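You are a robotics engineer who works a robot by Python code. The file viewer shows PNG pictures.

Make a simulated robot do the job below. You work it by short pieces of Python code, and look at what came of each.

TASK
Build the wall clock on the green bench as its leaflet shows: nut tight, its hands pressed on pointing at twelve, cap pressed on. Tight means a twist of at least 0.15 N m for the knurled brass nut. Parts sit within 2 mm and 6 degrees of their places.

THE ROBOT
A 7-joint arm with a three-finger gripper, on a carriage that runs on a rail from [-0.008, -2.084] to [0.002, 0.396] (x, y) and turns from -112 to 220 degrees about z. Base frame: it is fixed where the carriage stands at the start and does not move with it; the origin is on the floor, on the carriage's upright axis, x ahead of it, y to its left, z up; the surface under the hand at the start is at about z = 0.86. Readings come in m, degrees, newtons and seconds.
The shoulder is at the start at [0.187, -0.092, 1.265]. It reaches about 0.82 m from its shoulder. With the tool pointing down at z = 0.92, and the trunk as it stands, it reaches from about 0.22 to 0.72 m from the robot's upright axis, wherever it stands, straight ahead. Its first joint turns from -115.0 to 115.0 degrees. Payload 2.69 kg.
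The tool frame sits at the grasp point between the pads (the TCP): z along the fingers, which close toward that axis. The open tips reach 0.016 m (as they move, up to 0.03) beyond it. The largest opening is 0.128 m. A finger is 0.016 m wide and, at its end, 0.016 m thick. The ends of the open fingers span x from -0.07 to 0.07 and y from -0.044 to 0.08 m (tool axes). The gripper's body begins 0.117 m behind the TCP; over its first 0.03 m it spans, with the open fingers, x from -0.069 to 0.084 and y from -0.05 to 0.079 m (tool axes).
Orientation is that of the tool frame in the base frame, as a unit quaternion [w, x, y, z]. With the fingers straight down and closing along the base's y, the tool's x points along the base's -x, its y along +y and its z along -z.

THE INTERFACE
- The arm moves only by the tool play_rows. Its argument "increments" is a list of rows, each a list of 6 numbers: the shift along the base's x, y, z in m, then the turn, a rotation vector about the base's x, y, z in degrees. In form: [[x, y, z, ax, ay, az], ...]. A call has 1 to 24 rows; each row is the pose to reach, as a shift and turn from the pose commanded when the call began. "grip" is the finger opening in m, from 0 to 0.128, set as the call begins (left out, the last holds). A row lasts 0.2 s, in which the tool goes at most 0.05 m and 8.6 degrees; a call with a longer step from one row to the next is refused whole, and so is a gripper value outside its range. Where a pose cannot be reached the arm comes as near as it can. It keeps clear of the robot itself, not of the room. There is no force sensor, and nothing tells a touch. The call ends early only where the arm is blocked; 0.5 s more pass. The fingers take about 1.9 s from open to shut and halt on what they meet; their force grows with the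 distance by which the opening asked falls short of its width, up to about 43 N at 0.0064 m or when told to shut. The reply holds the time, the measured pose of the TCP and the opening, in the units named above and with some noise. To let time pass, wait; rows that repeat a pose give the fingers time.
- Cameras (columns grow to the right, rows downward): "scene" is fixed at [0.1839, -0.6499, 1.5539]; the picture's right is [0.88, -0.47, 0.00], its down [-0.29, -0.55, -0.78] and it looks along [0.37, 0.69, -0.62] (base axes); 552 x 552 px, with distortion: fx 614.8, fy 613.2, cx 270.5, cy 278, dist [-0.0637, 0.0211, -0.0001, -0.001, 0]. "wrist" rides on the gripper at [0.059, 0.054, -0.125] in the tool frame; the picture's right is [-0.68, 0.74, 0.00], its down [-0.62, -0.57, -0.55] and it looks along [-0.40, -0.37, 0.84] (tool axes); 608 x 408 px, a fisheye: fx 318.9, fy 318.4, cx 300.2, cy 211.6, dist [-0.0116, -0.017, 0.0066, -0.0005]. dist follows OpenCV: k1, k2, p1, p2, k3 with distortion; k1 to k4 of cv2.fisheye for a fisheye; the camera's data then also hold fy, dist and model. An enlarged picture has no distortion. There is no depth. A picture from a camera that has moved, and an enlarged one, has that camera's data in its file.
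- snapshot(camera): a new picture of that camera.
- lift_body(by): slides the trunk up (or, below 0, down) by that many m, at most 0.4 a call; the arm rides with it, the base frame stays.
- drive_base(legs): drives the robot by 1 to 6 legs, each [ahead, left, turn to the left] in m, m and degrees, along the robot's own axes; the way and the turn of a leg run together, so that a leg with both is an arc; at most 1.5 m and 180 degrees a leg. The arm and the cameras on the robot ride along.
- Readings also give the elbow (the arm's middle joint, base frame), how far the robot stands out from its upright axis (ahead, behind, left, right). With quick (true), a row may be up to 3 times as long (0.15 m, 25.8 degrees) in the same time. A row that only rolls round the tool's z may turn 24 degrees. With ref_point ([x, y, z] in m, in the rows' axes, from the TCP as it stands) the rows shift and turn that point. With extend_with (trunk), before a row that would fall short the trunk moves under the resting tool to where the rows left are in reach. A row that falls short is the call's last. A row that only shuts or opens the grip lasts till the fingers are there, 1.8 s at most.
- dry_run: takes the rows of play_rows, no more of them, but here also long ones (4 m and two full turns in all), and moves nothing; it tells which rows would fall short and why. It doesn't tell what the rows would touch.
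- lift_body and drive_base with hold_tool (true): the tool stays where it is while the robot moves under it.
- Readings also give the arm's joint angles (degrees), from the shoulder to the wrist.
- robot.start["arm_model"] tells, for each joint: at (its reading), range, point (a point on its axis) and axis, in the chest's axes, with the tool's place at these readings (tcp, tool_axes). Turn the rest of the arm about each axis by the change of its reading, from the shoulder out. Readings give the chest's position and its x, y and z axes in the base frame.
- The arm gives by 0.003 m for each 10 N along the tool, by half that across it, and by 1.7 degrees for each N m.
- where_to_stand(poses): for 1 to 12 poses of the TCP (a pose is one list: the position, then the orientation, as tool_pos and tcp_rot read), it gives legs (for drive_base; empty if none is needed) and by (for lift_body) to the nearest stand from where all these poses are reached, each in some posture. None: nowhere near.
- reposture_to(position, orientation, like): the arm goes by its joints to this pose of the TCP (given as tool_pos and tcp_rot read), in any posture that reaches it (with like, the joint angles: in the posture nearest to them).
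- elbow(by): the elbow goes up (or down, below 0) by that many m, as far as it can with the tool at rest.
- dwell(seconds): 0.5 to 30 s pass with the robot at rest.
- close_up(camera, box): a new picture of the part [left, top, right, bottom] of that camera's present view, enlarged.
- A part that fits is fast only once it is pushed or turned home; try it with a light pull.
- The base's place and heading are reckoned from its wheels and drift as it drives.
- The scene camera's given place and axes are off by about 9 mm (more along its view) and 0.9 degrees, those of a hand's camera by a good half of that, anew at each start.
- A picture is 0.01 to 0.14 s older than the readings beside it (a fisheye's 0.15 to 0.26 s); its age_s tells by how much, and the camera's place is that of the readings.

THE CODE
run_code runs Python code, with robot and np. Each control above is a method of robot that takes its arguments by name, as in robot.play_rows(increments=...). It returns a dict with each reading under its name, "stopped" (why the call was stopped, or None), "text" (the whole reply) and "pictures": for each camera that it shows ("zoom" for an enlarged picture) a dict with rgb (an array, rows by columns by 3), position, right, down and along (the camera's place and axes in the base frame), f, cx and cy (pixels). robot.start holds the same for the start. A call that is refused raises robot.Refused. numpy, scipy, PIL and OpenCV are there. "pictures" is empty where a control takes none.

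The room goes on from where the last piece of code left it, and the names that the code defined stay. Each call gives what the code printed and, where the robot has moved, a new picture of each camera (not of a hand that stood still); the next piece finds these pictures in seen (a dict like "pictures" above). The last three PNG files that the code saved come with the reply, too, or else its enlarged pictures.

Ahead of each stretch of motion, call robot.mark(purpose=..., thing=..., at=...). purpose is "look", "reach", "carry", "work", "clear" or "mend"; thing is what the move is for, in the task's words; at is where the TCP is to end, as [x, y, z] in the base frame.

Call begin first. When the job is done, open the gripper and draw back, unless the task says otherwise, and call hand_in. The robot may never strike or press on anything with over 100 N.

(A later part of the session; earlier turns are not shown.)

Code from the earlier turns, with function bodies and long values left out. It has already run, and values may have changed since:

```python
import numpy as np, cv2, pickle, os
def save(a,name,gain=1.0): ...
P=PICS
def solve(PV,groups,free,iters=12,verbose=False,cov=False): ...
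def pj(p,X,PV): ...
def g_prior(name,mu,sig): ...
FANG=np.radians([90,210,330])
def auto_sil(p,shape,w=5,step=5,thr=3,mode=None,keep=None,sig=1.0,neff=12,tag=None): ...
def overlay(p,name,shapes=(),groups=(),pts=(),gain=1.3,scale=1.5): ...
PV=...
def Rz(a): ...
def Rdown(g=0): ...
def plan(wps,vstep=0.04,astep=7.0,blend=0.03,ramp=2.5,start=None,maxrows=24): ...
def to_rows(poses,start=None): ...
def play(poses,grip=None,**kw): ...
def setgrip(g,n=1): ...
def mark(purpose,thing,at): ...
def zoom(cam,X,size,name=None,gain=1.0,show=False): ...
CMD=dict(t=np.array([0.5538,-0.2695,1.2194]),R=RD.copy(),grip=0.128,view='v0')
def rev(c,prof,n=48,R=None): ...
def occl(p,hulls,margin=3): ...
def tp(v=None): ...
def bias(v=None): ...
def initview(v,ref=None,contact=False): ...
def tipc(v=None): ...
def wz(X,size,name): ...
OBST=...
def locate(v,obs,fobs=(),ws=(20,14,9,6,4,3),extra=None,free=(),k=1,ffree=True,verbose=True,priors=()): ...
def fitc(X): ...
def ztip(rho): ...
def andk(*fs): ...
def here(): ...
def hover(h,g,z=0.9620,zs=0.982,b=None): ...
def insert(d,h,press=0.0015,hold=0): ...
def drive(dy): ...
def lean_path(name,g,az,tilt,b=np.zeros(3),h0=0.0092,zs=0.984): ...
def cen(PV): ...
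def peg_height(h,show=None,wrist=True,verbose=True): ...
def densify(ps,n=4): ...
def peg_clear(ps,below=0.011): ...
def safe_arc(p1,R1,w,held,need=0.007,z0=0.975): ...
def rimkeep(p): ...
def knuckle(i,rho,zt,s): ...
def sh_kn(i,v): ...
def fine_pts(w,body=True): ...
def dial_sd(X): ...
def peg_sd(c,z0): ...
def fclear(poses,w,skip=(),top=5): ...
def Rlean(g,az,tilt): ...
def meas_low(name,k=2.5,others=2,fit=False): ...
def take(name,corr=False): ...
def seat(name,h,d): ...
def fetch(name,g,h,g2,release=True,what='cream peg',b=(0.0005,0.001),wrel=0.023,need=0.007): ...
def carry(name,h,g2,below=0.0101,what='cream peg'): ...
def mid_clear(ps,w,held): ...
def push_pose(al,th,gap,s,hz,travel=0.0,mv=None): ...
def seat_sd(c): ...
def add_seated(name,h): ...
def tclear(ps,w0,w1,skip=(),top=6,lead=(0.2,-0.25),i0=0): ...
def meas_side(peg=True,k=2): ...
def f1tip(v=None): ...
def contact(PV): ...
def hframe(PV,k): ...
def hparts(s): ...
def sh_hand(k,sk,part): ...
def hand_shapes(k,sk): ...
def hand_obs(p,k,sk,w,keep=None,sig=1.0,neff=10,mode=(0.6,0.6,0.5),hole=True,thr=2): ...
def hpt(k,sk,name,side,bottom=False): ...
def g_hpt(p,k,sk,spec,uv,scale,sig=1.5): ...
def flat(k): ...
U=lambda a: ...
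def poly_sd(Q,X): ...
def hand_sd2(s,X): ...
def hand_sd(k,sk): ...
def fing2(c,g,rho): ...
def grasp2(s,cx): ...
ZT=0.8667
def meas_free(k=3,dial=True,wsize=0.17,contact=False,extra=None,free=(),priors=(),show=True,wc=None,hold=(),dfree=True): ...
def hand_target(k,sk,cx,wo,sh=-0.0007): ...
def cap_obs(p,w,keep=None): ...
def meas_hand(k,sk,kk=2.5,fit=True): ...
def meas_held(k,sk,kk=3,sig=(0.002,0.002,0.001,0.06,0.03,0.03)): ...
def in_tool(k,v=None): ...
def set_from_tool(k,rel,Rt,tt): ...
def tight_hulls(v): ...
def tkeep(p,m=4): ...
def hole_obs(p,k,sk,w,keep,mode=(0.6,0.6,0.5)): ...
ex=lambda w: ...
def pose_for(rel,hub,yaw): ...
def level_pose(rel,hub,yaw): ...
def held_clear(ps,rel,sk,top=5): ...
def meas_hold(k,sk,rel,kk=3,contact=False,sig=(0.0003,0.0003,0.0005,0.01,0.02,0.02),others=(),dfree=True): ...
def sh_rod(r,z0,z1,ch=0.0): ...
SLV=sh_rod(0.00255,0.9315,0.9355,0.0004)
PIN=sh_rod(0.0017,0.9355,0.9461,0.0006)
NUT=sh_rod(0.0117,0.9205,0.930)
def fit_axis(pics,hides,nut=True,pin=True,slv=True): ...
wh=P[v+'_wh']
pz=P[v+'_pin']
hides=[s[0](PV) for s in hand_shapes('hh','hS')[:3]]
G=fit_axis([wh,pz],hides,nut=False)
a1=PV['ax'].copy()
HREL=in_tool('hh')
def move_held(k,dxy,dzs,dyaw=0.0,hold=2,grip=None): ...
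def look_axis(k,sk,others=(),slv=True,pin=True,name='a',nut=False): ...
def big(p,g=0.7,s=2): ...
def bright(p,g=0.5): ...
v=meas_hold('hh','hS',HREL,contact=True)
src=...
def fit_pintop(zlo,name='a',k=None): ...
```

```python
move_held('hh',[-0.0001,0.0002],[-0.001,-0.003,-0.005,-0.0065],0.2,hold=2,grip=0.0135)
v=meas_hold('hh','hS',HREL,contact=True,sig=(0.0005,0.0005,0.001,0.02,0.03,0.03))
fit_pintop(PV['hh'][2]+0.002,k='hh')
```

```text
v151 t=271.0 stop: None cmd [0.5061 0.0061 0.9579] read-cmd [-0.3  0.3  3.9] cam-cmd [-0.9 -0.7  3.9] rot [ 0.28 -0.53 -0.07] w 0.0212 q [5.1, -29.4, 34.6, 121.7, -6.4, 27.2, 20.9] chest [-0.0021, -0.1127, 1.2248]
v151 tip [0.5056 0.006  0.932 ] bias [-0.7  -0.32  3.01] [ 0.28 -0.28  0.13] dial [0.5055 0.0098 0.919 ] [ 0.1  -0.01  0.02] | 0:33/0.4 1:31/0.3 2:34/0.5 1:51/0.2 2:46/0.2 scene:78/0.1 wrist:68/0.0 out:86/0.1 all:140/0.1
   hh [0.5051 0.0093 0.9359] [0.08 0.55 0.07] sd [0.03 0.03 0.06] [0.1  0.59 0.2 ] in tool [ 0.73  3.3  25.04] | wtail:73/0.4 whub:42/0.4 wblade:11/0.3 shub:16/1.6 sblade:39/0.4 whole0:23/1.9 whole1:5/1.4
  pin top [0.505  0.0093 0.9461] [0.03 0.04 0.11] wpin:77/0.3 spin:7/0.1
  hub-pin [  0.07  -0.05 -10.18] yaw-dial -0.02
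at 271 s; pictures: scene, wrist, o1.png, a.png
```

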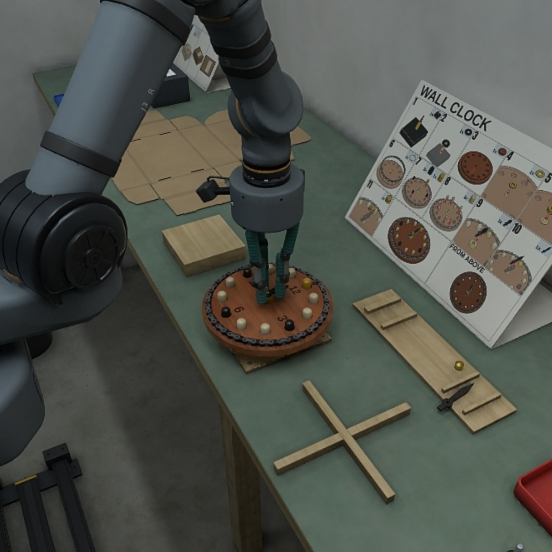

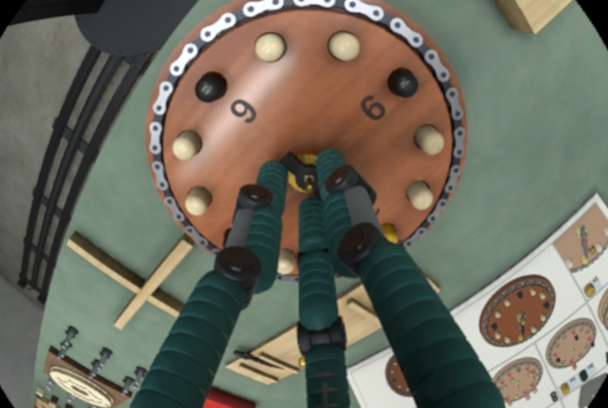

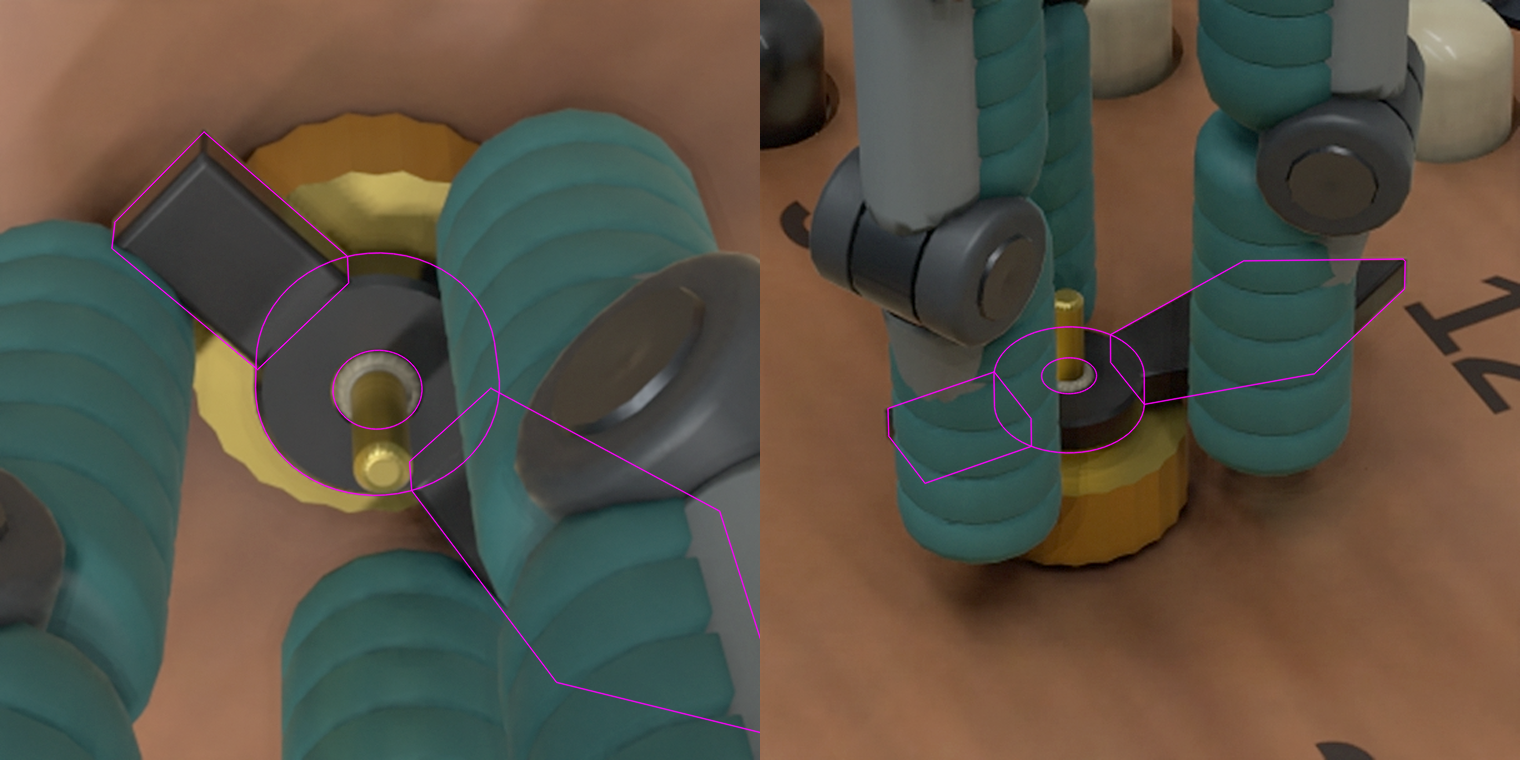

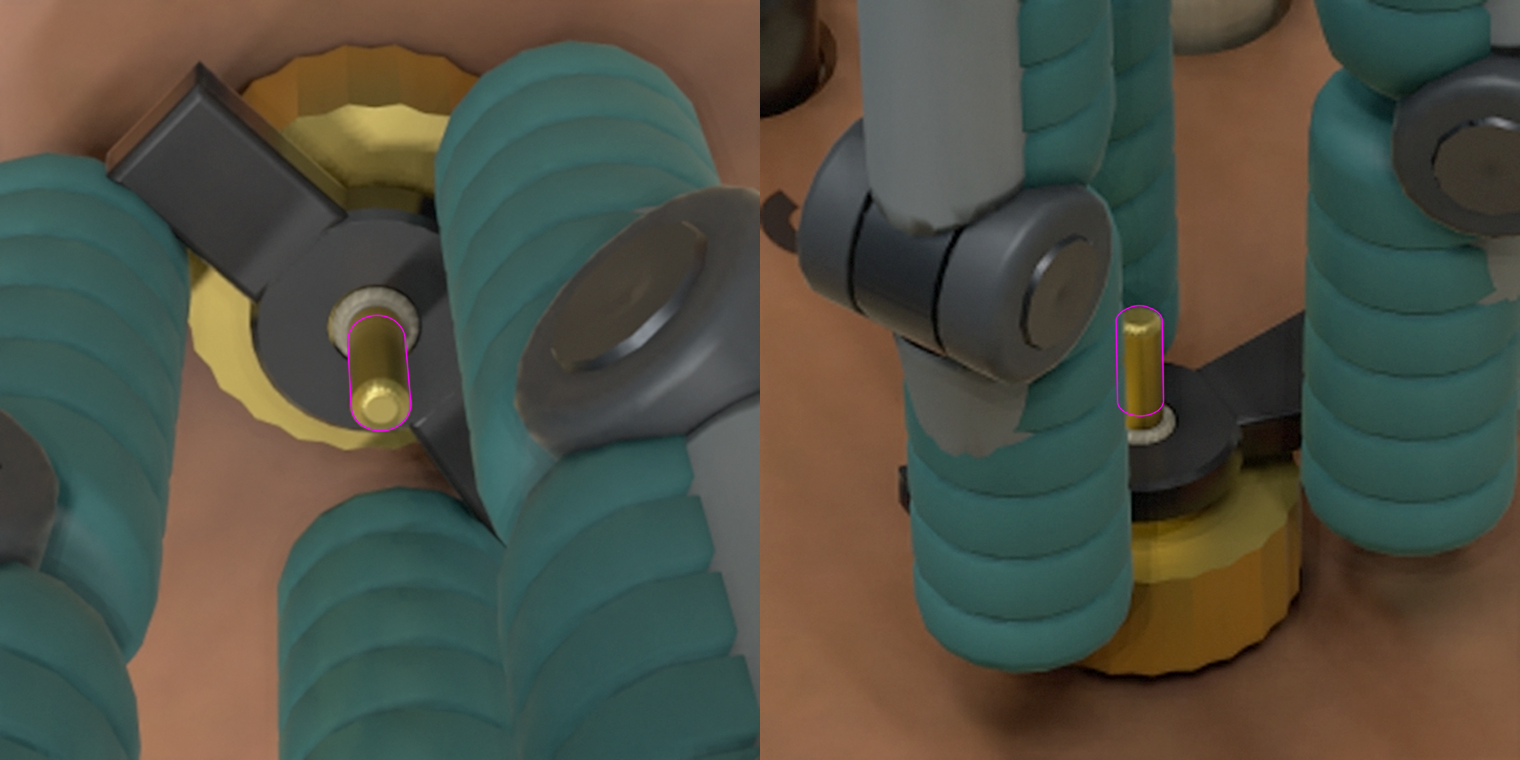

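```python
HREL=in_tool('hh'); zh1=PV['hh'][2]
move_held('hh',[0,0],[-0.0015,-0.0028],0,hold=2)
v=meas_hold('hh','hS',HREL,contact=True,sig=(0.0005,0.0005,0.001,0.02,0.03,0.03))
fit_pintop(PV['hh'][2]+0.002,k='hh')
```

```text
v152 t=271.9 stop: None cmd [0.5061 0.0061 0.9551] read-cmd [-0.2  0.5  6.7] cam-cmd [-0.9 -0.6  6.7] rot [ 0.3  -0.57 -0.11] w 0.0212 q [5.1, -29.3, 34.8, 121.5, -6.5, 27.2, 21.0] chest [-0.0028, -0.1138, 1.2242]
v152 tip [0.5056 0.0061 0.932 ] bias [-0.66 -0.22  5.82] [ 0.29 -0.28  0.08] dial [0.5055 0.0099 0.919 ] [ 0.1  -0.01  0.02] | 0:33/0.3 1:31/0.3 2:33/0.5 1:51/0.3 2:47/0.3 scene:78/0.1 wrist:68/0.0 out:86/0.1 all:142/0.1
   hh [0.5051 0.0092 0.9357] [ 0.26  2.78 -0.33] sd [0.03 0.02 0.05] [0.1  0.5  0.19] in tool [ 0.68  3.13 25.29] | wtail:71/0.5 whub:39/0.4 wblade:10/0.3 shub:13/0.9 sblade:40/0.4 whole0:25/0.8 whole1:4/0.7
  pin top [0.505  0.0094 0.9461] [0.03 0.04 0.11] wpin:76/0.3 spin:8/0.1
  hub-pin [  0.11  -0.22 -10.44] yaw-dial 0.16
at 272 s; pictures: scene, wrist, o1.png, a.png
```

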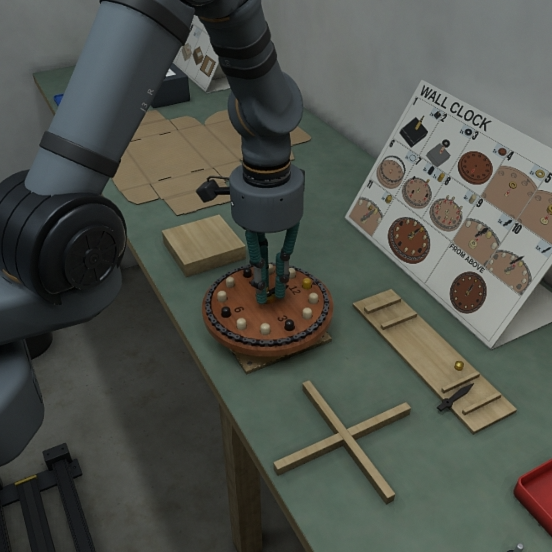

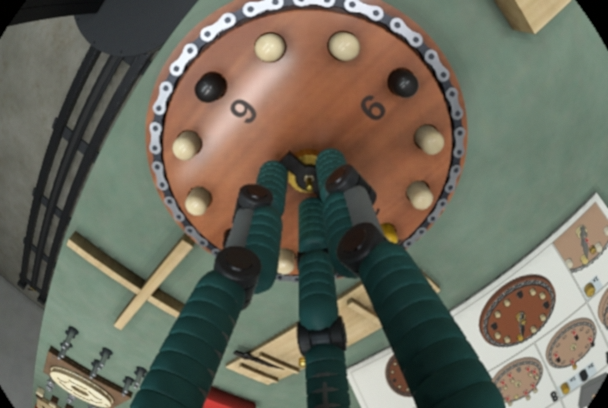

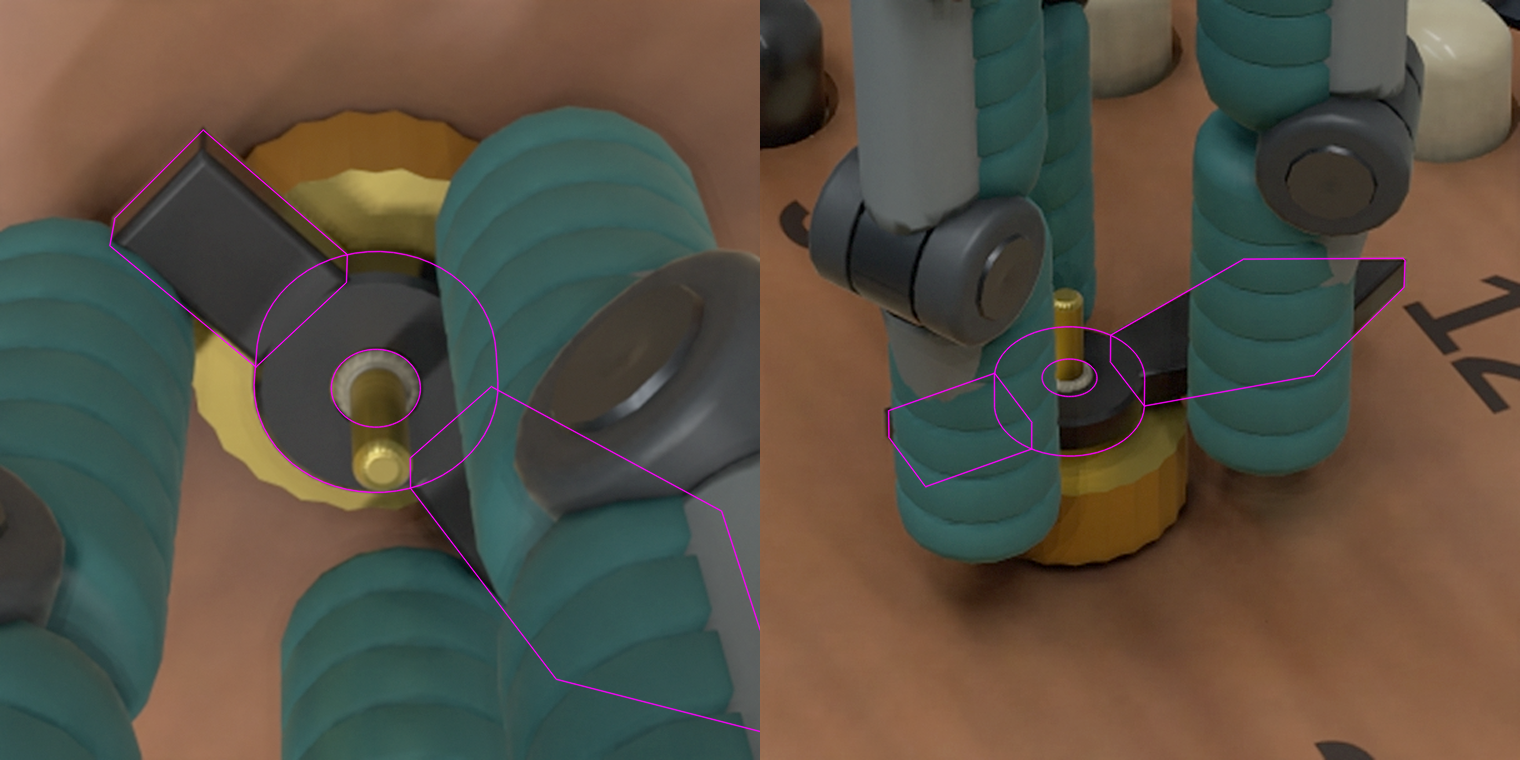

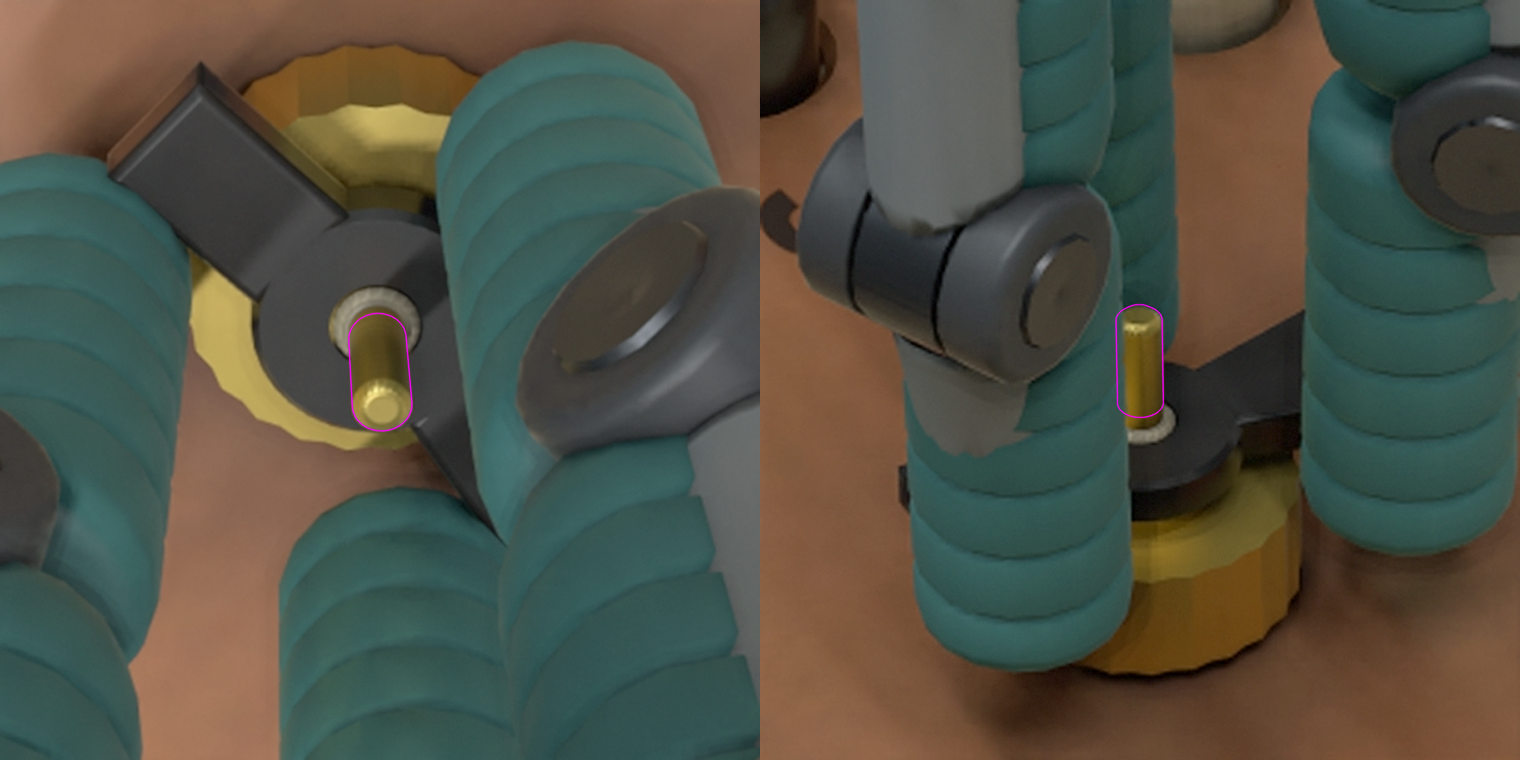

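```python
zt=tp(v)[1][2]; print(zt)
mark('work','light pull on the hour hand',np.r_[CMD['t'][:2],zt+0.0026])
R=CMD['R'].copy(); xy=CMD['t'][:2].copy()
play([(np.r_[xy,zt-0.001],R),(np.r_[xy,zt+0.0015],R)]+[(np.r_[xy,zt+0.0026],R)]*3)
v=meas_hold('hh','hS',HREL,contact=True,sig=(0.0005,0.0005,0.001,0.02,0.03,0.03),dfree=0.001)
fit_pintop(PV['hh'][2]+0.002,k='hh')
```

```text
0.9609662341583478
v153 t=273.0 stop: None cmd [0.5061 0.0061 0.9636] read-cmd [ 0.1  0.5 -1.5] cam-cmd [-0.2  0.  -1.7] rot [ 0.12 -0.3   0.04] w 0.0212 q [5.0, -29.3, 34.4, 121.7, -6.8, 27.5, 21.2] chest [-0.0002, -0.1128, 1.2246]
v153 tip [0.5059 0.0064 0.932 ] bias [-0.32  0.16 -2.59] [ 0.26 -0.15  0.23] dial [0.5058 0.0102 0.919 ] [ 0.18 -0.07  0.01] | 0:33/0.4 1:31/0.3 2:34/0.5 1:50/0.3 2:47/0.2 scene:78/0.4 wrist:68/0.1 out:86/0.3 all:143/0.2
   hh [0.5055 0.0096 0.9356] [ 0.35  2.24 -0.13] sd [0.03 0.03 0.05] [0.1  0.51 0.19] in tool [ 0.64  3.13 25.37] | wtail:72/0.5 whub:40/0.4 wblade:9/0.3 shub:15/0.9 sblade:39/0.5 whole0:25/0.7 whole1:4/0.9
  pin top [0.5053 0.0098 0.9461] [0.03 0.04 0.11] wpin:74/0.3 spin:8/0.1
  hub-pin [  0.16  -0.25 -10.46] yaw-dial 0.16
at 273 s; pictures: scene, wrist, o1.png, a.png
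```

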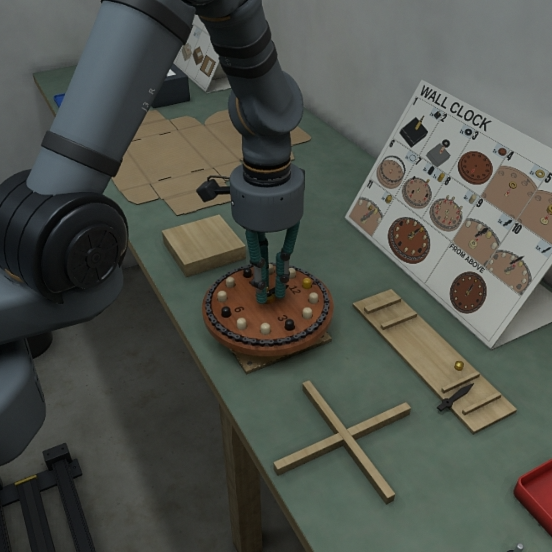

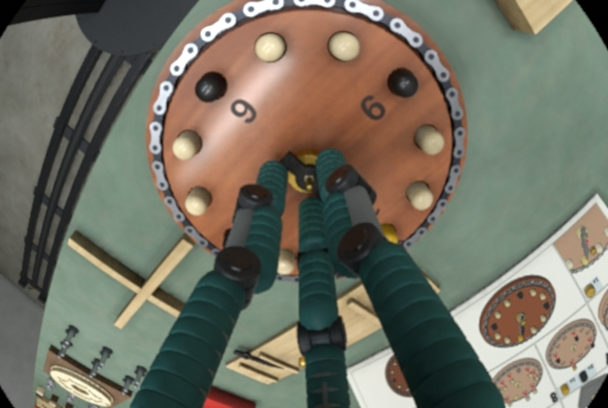

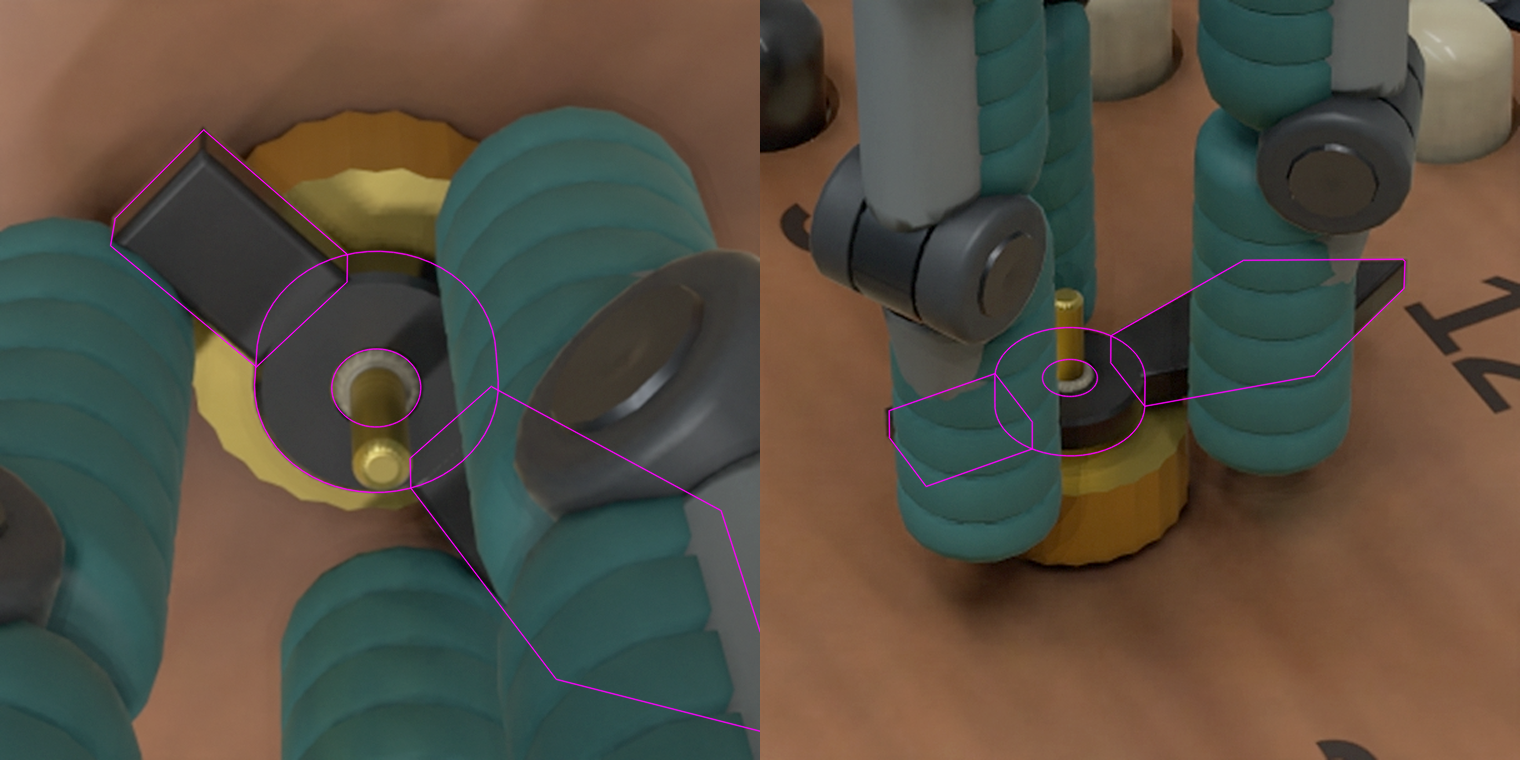

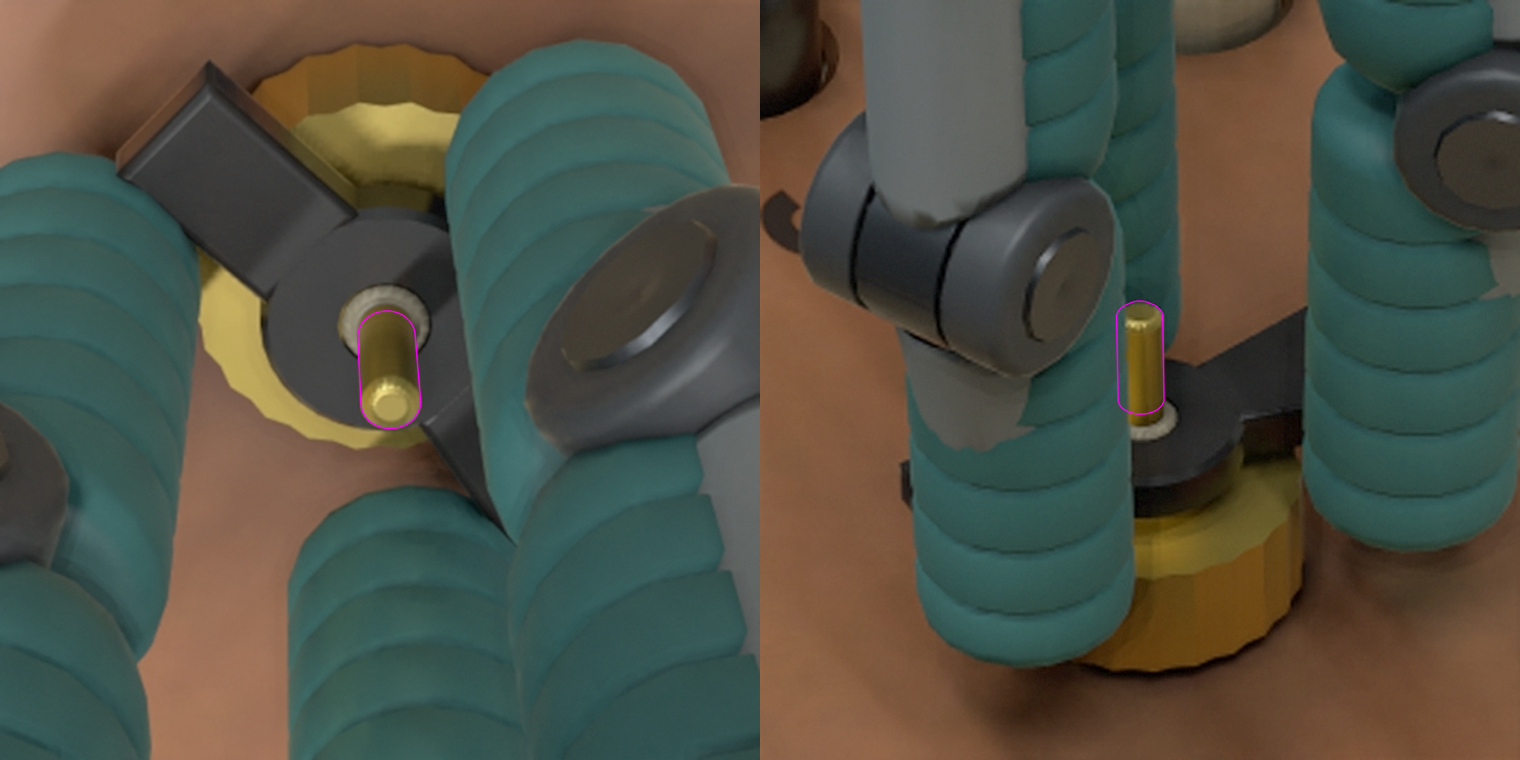

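```python
PV['hh'][4:]=0; PV['hh'][2]=0.9358; PV['hh'][:2]=PV['pt'][:2]; PV['ax']=PV['pt'][:2].copy()
OBST['hh']=hand_sd('hh','hS')
mark('clear','hour hand',np.r_[CMD['t'][:2],0.99]); setgrip(0.0275)
cxy,gam,wg=hand_target('mh','mS',-0.0005,0.027,sh=-0.0005); print(cxy,gam,wg)
t1=np.r_[cxy,0.8785+ztip(0.0215)]; R1=Rdown(gam); p0=CMD['t'].copy()
ps=plan([(np.r_[p0[:2],0.992],None,0.025),(np.r_[t1[:2],0.965],R1,0.045),(t1,R1,0.02)],blend=[0.012,0.035],ramp=2)
c=tclear(ps,0.0275,0.0275,i0=4); dr=robot.dry_run(increments=to_rows(ps))['text']; print(len(ps),c,dr); assert dr.startswith('every') and c[0][1]>2
mark('reach','minute hand',np.r_[cxy,ZT+0.0298])
play(ps+[ps[-1]]*2)
src='''
def meas_hand(k,sk,kk=2.5,fit=True,sig=(0.0004,0.0004,0.0002,0.01,0.001,0.001),ws=(20,14,10,6,4,3),ref=None):
    v=CMD['view']; initview(v,ref); tc=tipc(v); R,t=hframe(PV,k); c=t+R@[0.012,0,0]
    sf=zoom('scene',np.r_[c[:2],tc[2]+0.002],0.10,v+'_sf'); wf=wz(tc+[0,0,-0.002],0.075,'wf')
    pri=[g_prior(k,PV[k].copy(),sig)]
    def ex(w):
        return hand_obs(wf,k,sk,w,keep=tkeep(wf,max(4,w/2)))+hand_obs(sf,k,sk,min(w,6),keep=tkeep(sf,max(4,w/2)))
    G=locate(v,{},[v+'_wf',v+'_sf'],extra=ex,k=kk,free=[k] if fit else [],priors=pri if fit else [],verbose=False,ws=ws)
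    b=bias(v); print(v,'tip',tipc(v),'bias',(b[0]*1000).round(2),b[1].round(2),k,PV[k][:3],np.degrees(PV[k][3:]).round(2),'|',' '.join('%s:%d/%.1f'%(g['tag'][-1],len(g['pts']),np.median(abs(g['f'](PV)))) for g in G))
    save(np.hstack([overlay(wf,None,hand_shapes(k,sk),G,gain=1.2,scale=1.25),overlay(sf,None,hand_shapes(k,sk),G,gain=1.5,scale=760/552)[:760,:760]]),'o1'); return v
'''
open('lib9.py','a').write(src); exec(src)
v=meas_hand('mh','mS',kk=3)
pz=zoom('scene',np.r_[PV['ax']+[0.012,0],0.932],0.075,v+'_hh'); save(overlay(bright(pz,0.7),None,hand_shapes('hh','hS'),gain=1.1,scale=1.6),'a')
```

```text
v154 t=273.6 stop: None cmd [0.5061 0.0061 0.9636] read-cmd [0.8 1.  1.6] cam-cmd [ 0.1 -0.3  0.1] rot [ 0.09 -0.38 -0.01] w 0.0277 q [5.0, -29.3, 34.1, 121.5, -7.0, 28.0, 21.0] chest [-0.0006, -0.1128, 1.2247]
[ 0.6545 -0.2599] 9.074688758728179 0.02053967918320468
13 [('railA', 6.1, 12.75), ('railB', 6.6, 12.75), ('shaft', 6.6, 1.0), ('hh', 9.2, 1.0), ('mh', 9.9, 12.75), ('tray', 11.8, 12.75)] every row is in reach
v155 t=276.7 stop: None cmd [ 0.6545 -0.2599  0.9082] read-cmd [ 1.4  0.3 -0.2] cam-cmd [ 0.2 -0.9 -0.3] rot [ 0.25 -0.25  0.5 ] w 0.0277 q [22.6, -11.5, 61.9, 73.1, -13.5, 52.5, -34.8] chest [-0.0007, -0.1129, 1.2247]
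v155 tip [ 0.6566 -0.2594  0.8762] bias [ 2.17  0.36 -2.52] [0.33 0.18 0.53] mh [ 0.6545 -0.2565  0.8699] [ 9.66 -0.01  0.  ] | 0:30/0.1 1:35/0.1 2:39/0.3 0:28/0.1 1:25/0.5 2:36/0.6 wtail:59/0.3 whub:45/0.3 wblade:26/0.3 stail:28/0.8 shub:8/0.6
at 277 s; pictures: scene, wrist, o1.png, a.png
```

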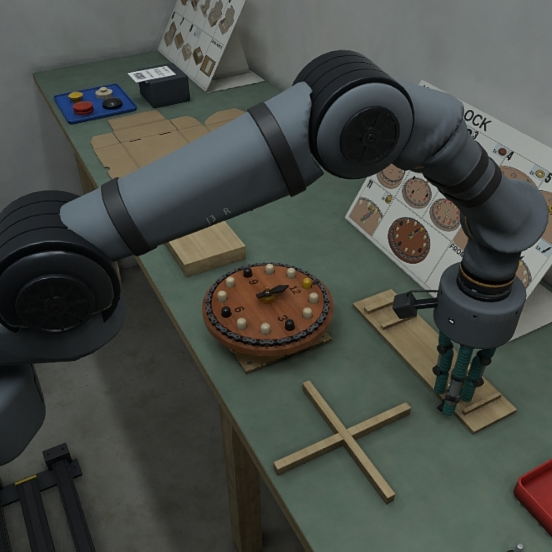

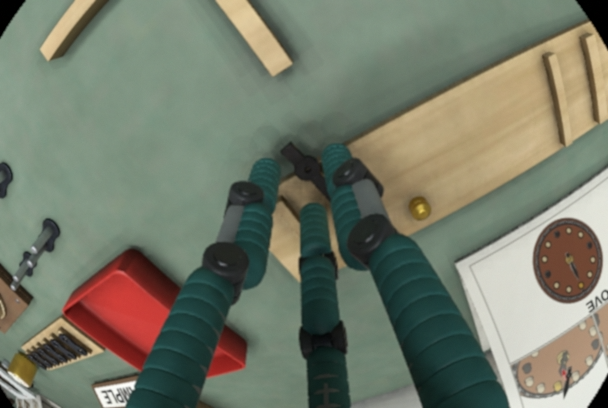

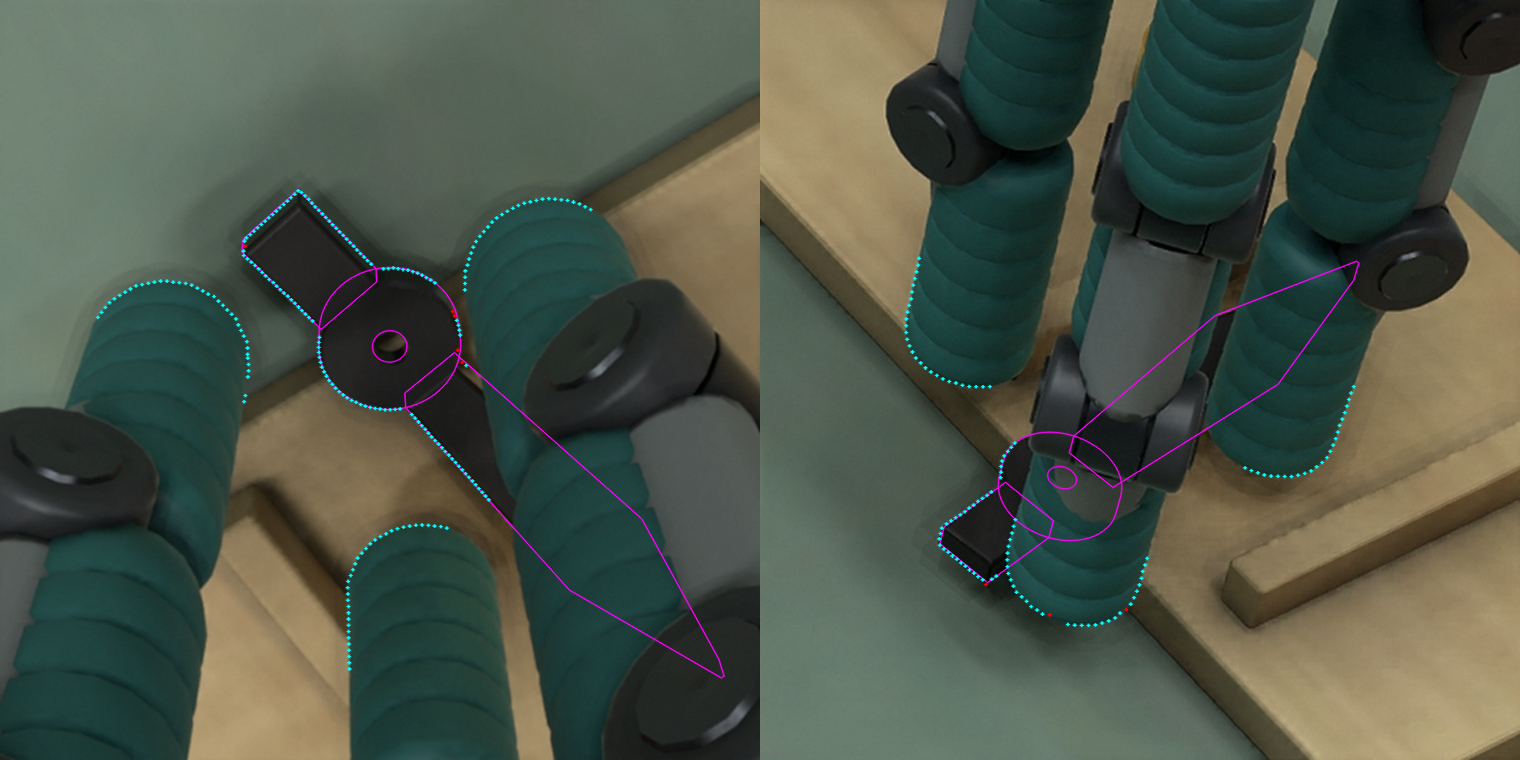

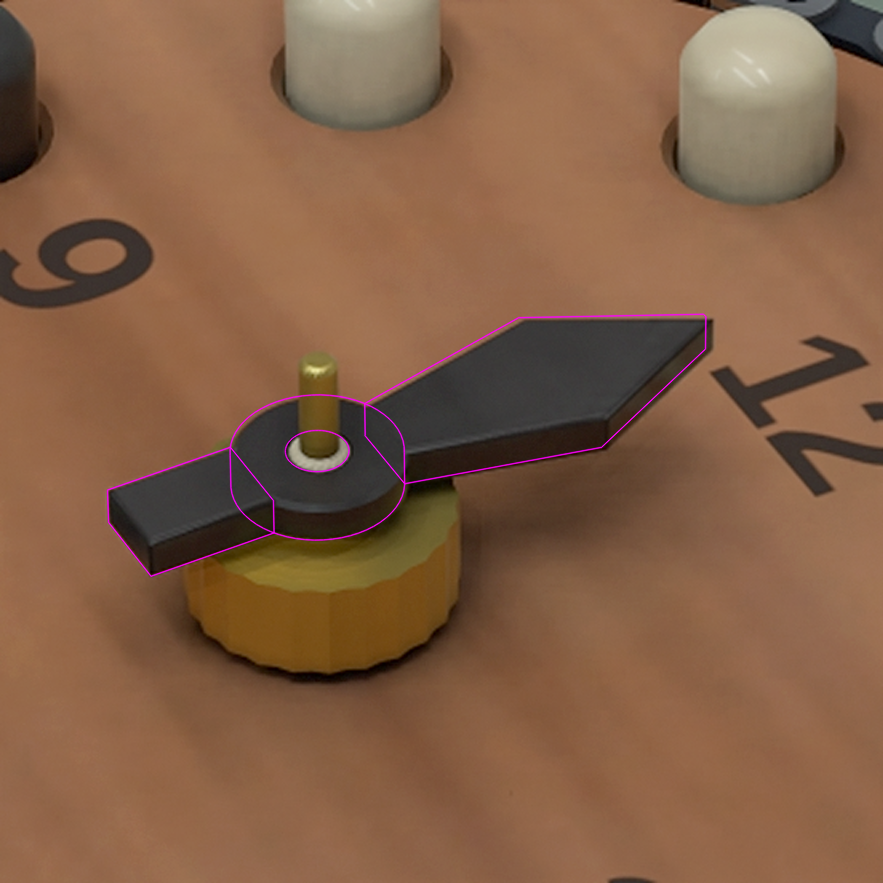

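```python
cxy,gam,wg=hand_target('mh','mS',-0.0005,0.027,sh=-0.0005)
dxy=cxy-tipc()[:2]; t0=CMD['t'].copy(); R=Rz(gam-9.07-0.4)@CMD['R']
zs=[t0[2]-0.001,t0[2]-0.005,t0[2]-0.009,0.8972,0.8972,0.8972]
play([(np.r_[t0[:2]+dxy,z],R) for z in zs])
v=meas_hand('mh','mS',kk=3)
print('tips above tray',(tipc()[2]-(PV['mh'][2]-PV['mS'][8]))*1000)
Rh_,th_=hframe(PV,'mh'); Rt,tt=tp(v); f=PV['f_'+v]
F=np.array([tt+Rt@[f[0]*np.cos(a),f[0]*np.sin(a),f[1]] for a in FANG]); L=(F-th_)@Rh_; print((L*1000).round(1),((hand_sd2(PV['mS'],L[:,:2])-0.008)*1000).round(1),fclear([(tt,Rt)],0.0275,top=5))
```

```text
v156 t=278.0 stop: None cmd [ 0.6525 -0.2604  0.8972] read-cmd [ 0.3 -0.3  0.6] cam-cmd [-0.2 -1.2 -0.9] rot [ 0.34 -0.33  0.35] w 0.0277 q [22.7, -11.5, 62.9, 74.0, -12.8, 50.1, -33.7] chest [-0.0014, -0.1136, 1.2244]
v156 tip [ 0.654  -0.2601  0.8661] bias [ 1.5   0.17 -1.67] [ 0.27 -0.06  0.29] mh [ 0.6543 -0.2565  0.8699] [ 9.57 -0.01  0.01] | 0:30/0.3 1:35/0.6 2:36/0.3 0:25/0.4 1:22/0.5 2:33/0.3 wtail:62/0.3 whub:38/0.4 wblade:19/0.1 stail:24/0.2
tips above tray -0.5110155436836017
[[ -0.7  18.2  -3.8]
 [ 17.9 -14.6  -3.9]
 [-19.8 -14.3  -3.9]] [2.8 2.3 2.6] [('tray', -0.9, 0), ('mh', 2.3, 0), ('railA', 3.1, 0), ('railB', 3.2, 0), ('table', 6.1, 0)]
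at 278 s; pictures: scene, wrist, o1.png
```

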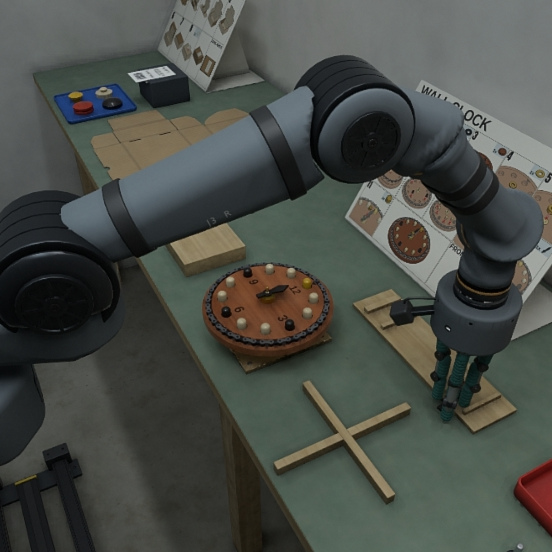

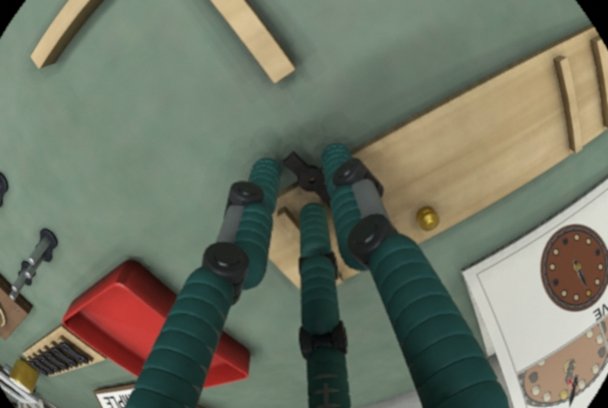

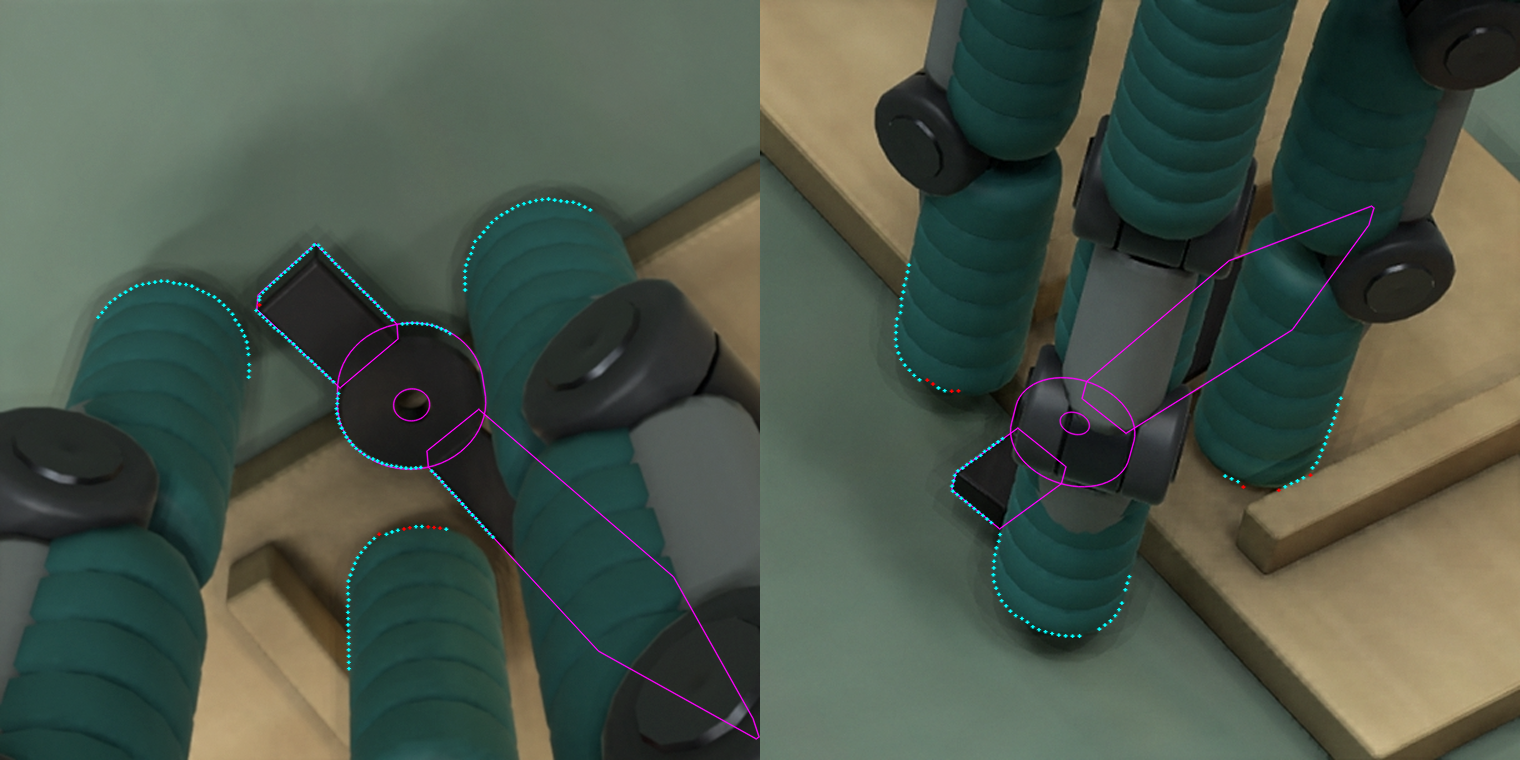

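```python
play([(CMD['t']+[0.0008,0.0003,0.0],R)]*3,0.016)
PV['mh_tray']=PV['mh'].copy()
v=meas_hand('mh','mS',kk=3,sig=(0.001,0.001,0.0002,0.03,0.005,0.005),ws=(10,8,6,4,3),ref='v156')
MREL=in_tool('mh'); print(MREL[1]*1000,PV['f_'+v],CMD['last']['width'])
```

```text
v157 t=279.2 stop: None cmd [ 0.6533 -0.2601  0.8972] read-cmd [0.3 0.9 0. ] cam-cmd [ 0.7 -1.3  1. ] rot [ 0.47 -0.17  0.2 ] w 0.0204 q [22.6, -11.3, 63.3, 73.0, -13.0, 51.2, -34.1] chest [-0.0011, -0.1137, 1.2243]
v157 tip [ 0.6547 -0.2593  0.8662] bias [ 1.38  0.65 -2.18] [ 0.28 -0.01  0.35] mh [ 0.6551 -0.2565  0.87  ] [ 9.13 -0.01  0.02] | 0:31/0.2 1:29/0.3 2:35/0.4 0:23/0.4 1:22/0.3 2:34/0.4 wtail:45/0.2 whub:34/0.3 stail:22/0.3
[-0.8938  2.7667 25.0463] [0.0176 0.0288 0.0205] 0.0204
at 279 s; pictures: scene, wrist, o1.png
```

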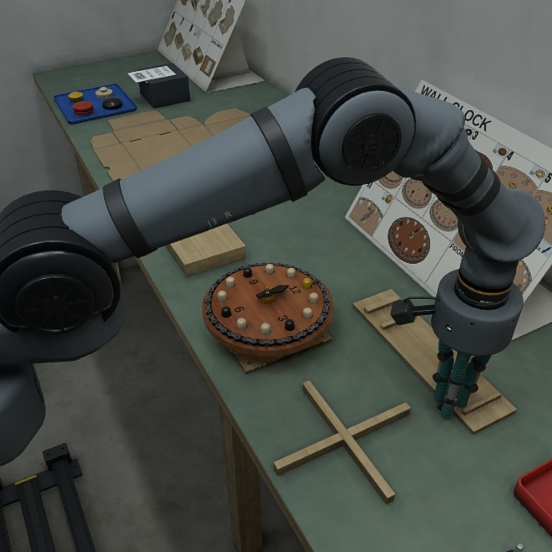

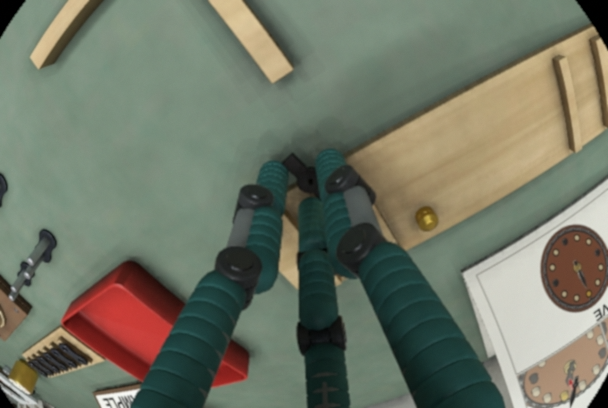

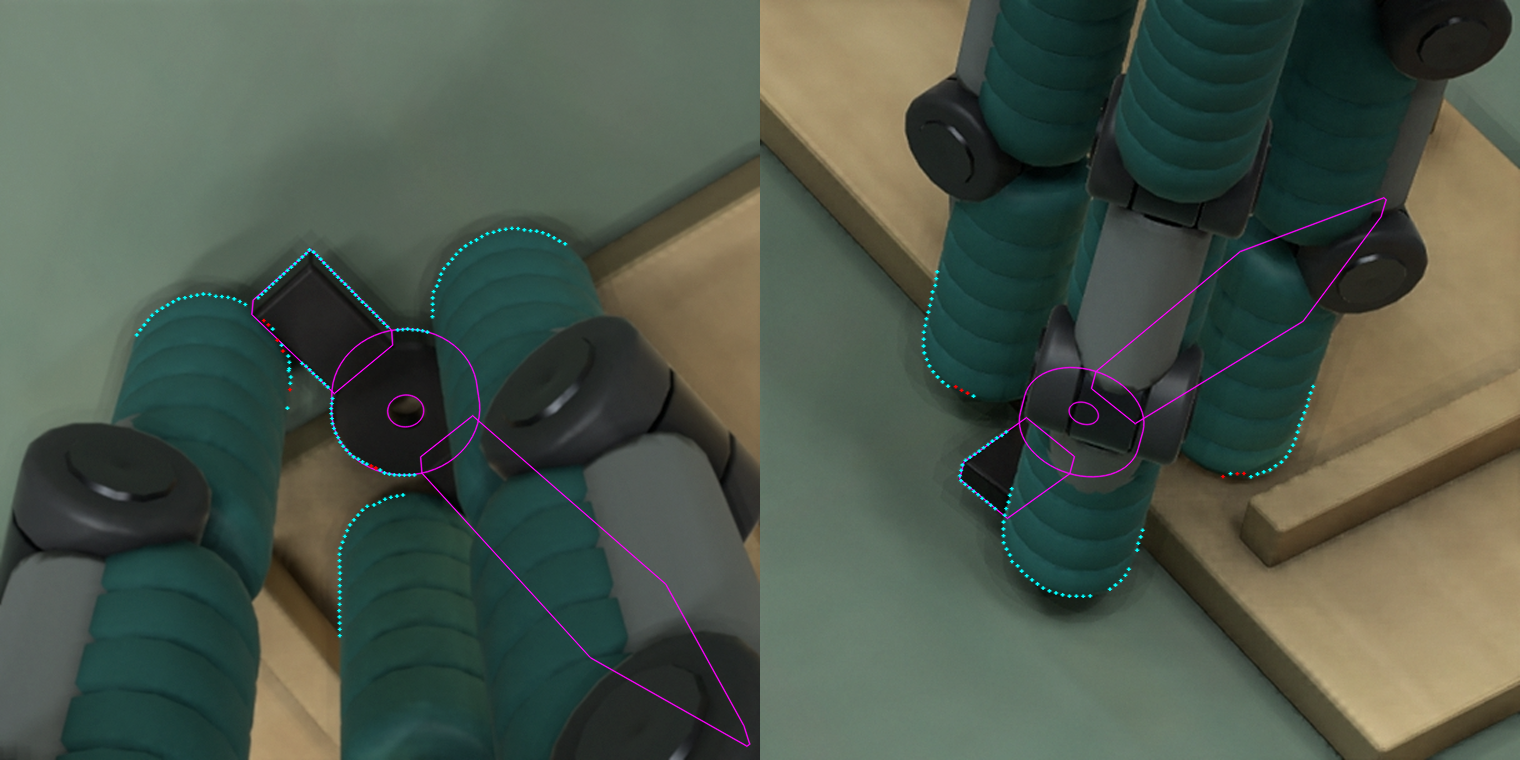

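```python
OBST.pop('mh')
t1,R1=level_pose(MREL,np.r_[PV['ax']+[0.0005,0.0009],0.9461+0.0034+0.0042],np.degrees(PV['dJ'][3])-0.5)
p0=CMD['t'].copy()
ps=plan([(np.r_[p0[:2],0.985],None,0.03),(np.r_[t1[:2],0.990],R1,0.042),(t1,R1,0.008)],blend=[0.04,0.008],astep=8,ramp=2)
hc=held_clear(ps,MREL,'mS',8); c=fclear(densify(ps),0.0204,top=4,skip=('tray',)); dr=robot.dry_run(increments=to_rows(ps))['text']; print(len(ps),hc,c,dr)
assert dr.startswith('every') and c[0][1]>2 and all(x[1]>2 for x in hc if x[0]!='tray')
mark('carry','minute hand to the shaft',np.r_[t1[:2],0.965])
r=play(ps+[ps[-1]]*2); assert r['width']>0.0195
v=meas_hold('mh','mS',MREL,others=[('hh','hS')])
pz=zoom('scene',np.r_[PV['ax'],0.944],0.04,v+'_pin')
save(np.hstack([overlay(bright(P[v+'_wh'],0.7),None,[PIN]+hand_shapes('hh','hS'),gain=1.0,scale=1.25),overlay(bright(pz,0.7),None,[PIN]+hand_shapes('hh','hS'),gain=1.1,scale=760/552)[:760,:760]]),'a')
save(np.hstack([big(P[v+'_wh'],0.7,1.25),big(pz,0.7,760/552)[:760,:760]]),'b')
```

```text
13 [('tray', 3.9, 0.0), ('shaft', 4.4, 12.75), ('railA', 6.7, 0.0), ('table', 11.0, 0.0), ('hh', 14.5, 12.75), ('railB', 15.9, 0.0), ('nut', 19.3, 12.75), ('p12', 19.6, 12.75)] [('railA', 3.4, 0), ('railB', 4.4, 0), ('shaft', 7.2, 51), ('table', 10.2, 0)] every row is in reach
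v158 t=282.5 stop: None cmd [0.5049 0.008  0.9787] read-cmd [-0.9 -1.4 -1.5] cam-cmd [ 0.4 -0.2 -1. ] rot [ 0.11 -0.2   0.09] w 0.0204 q [6.1, -31.2, 31.9, 120.7, -7.9, 31.8, 17.1] chest [-0.0, -0.113, 1.2227]
v158 tip [0.5046 0.0081 0.9484] bias [-0.21  0.01 -1.5 ] [0.27 0.22 0.2 ] dial [0.5059 0.01   0.919 ] [0.15 0.   0.02] | 0:33/0.2 1:31/0.1 2:39/0.6 1:53/0.1 2:48/0.3 scene:78/0.1 wrist:66/0.3 out:86/0.1 all:148/0.2
   mh [0.5056 0.0108 0.9523] [ 0.02 -0.82  0.22] sd [0.03 0.03 0.05] [0.12 0.51 0.15] in tool [-1.06  2.75 24.97] | wtail:76/0.3 whub:49/0.7 wblade:3/0.7 shub:24/0.3 sblade:76/0.2 whole0:4/1.4 whole1:10/2.0
at 282 s; pictures: scene, wrist, o1.png, a.png, b.png
```

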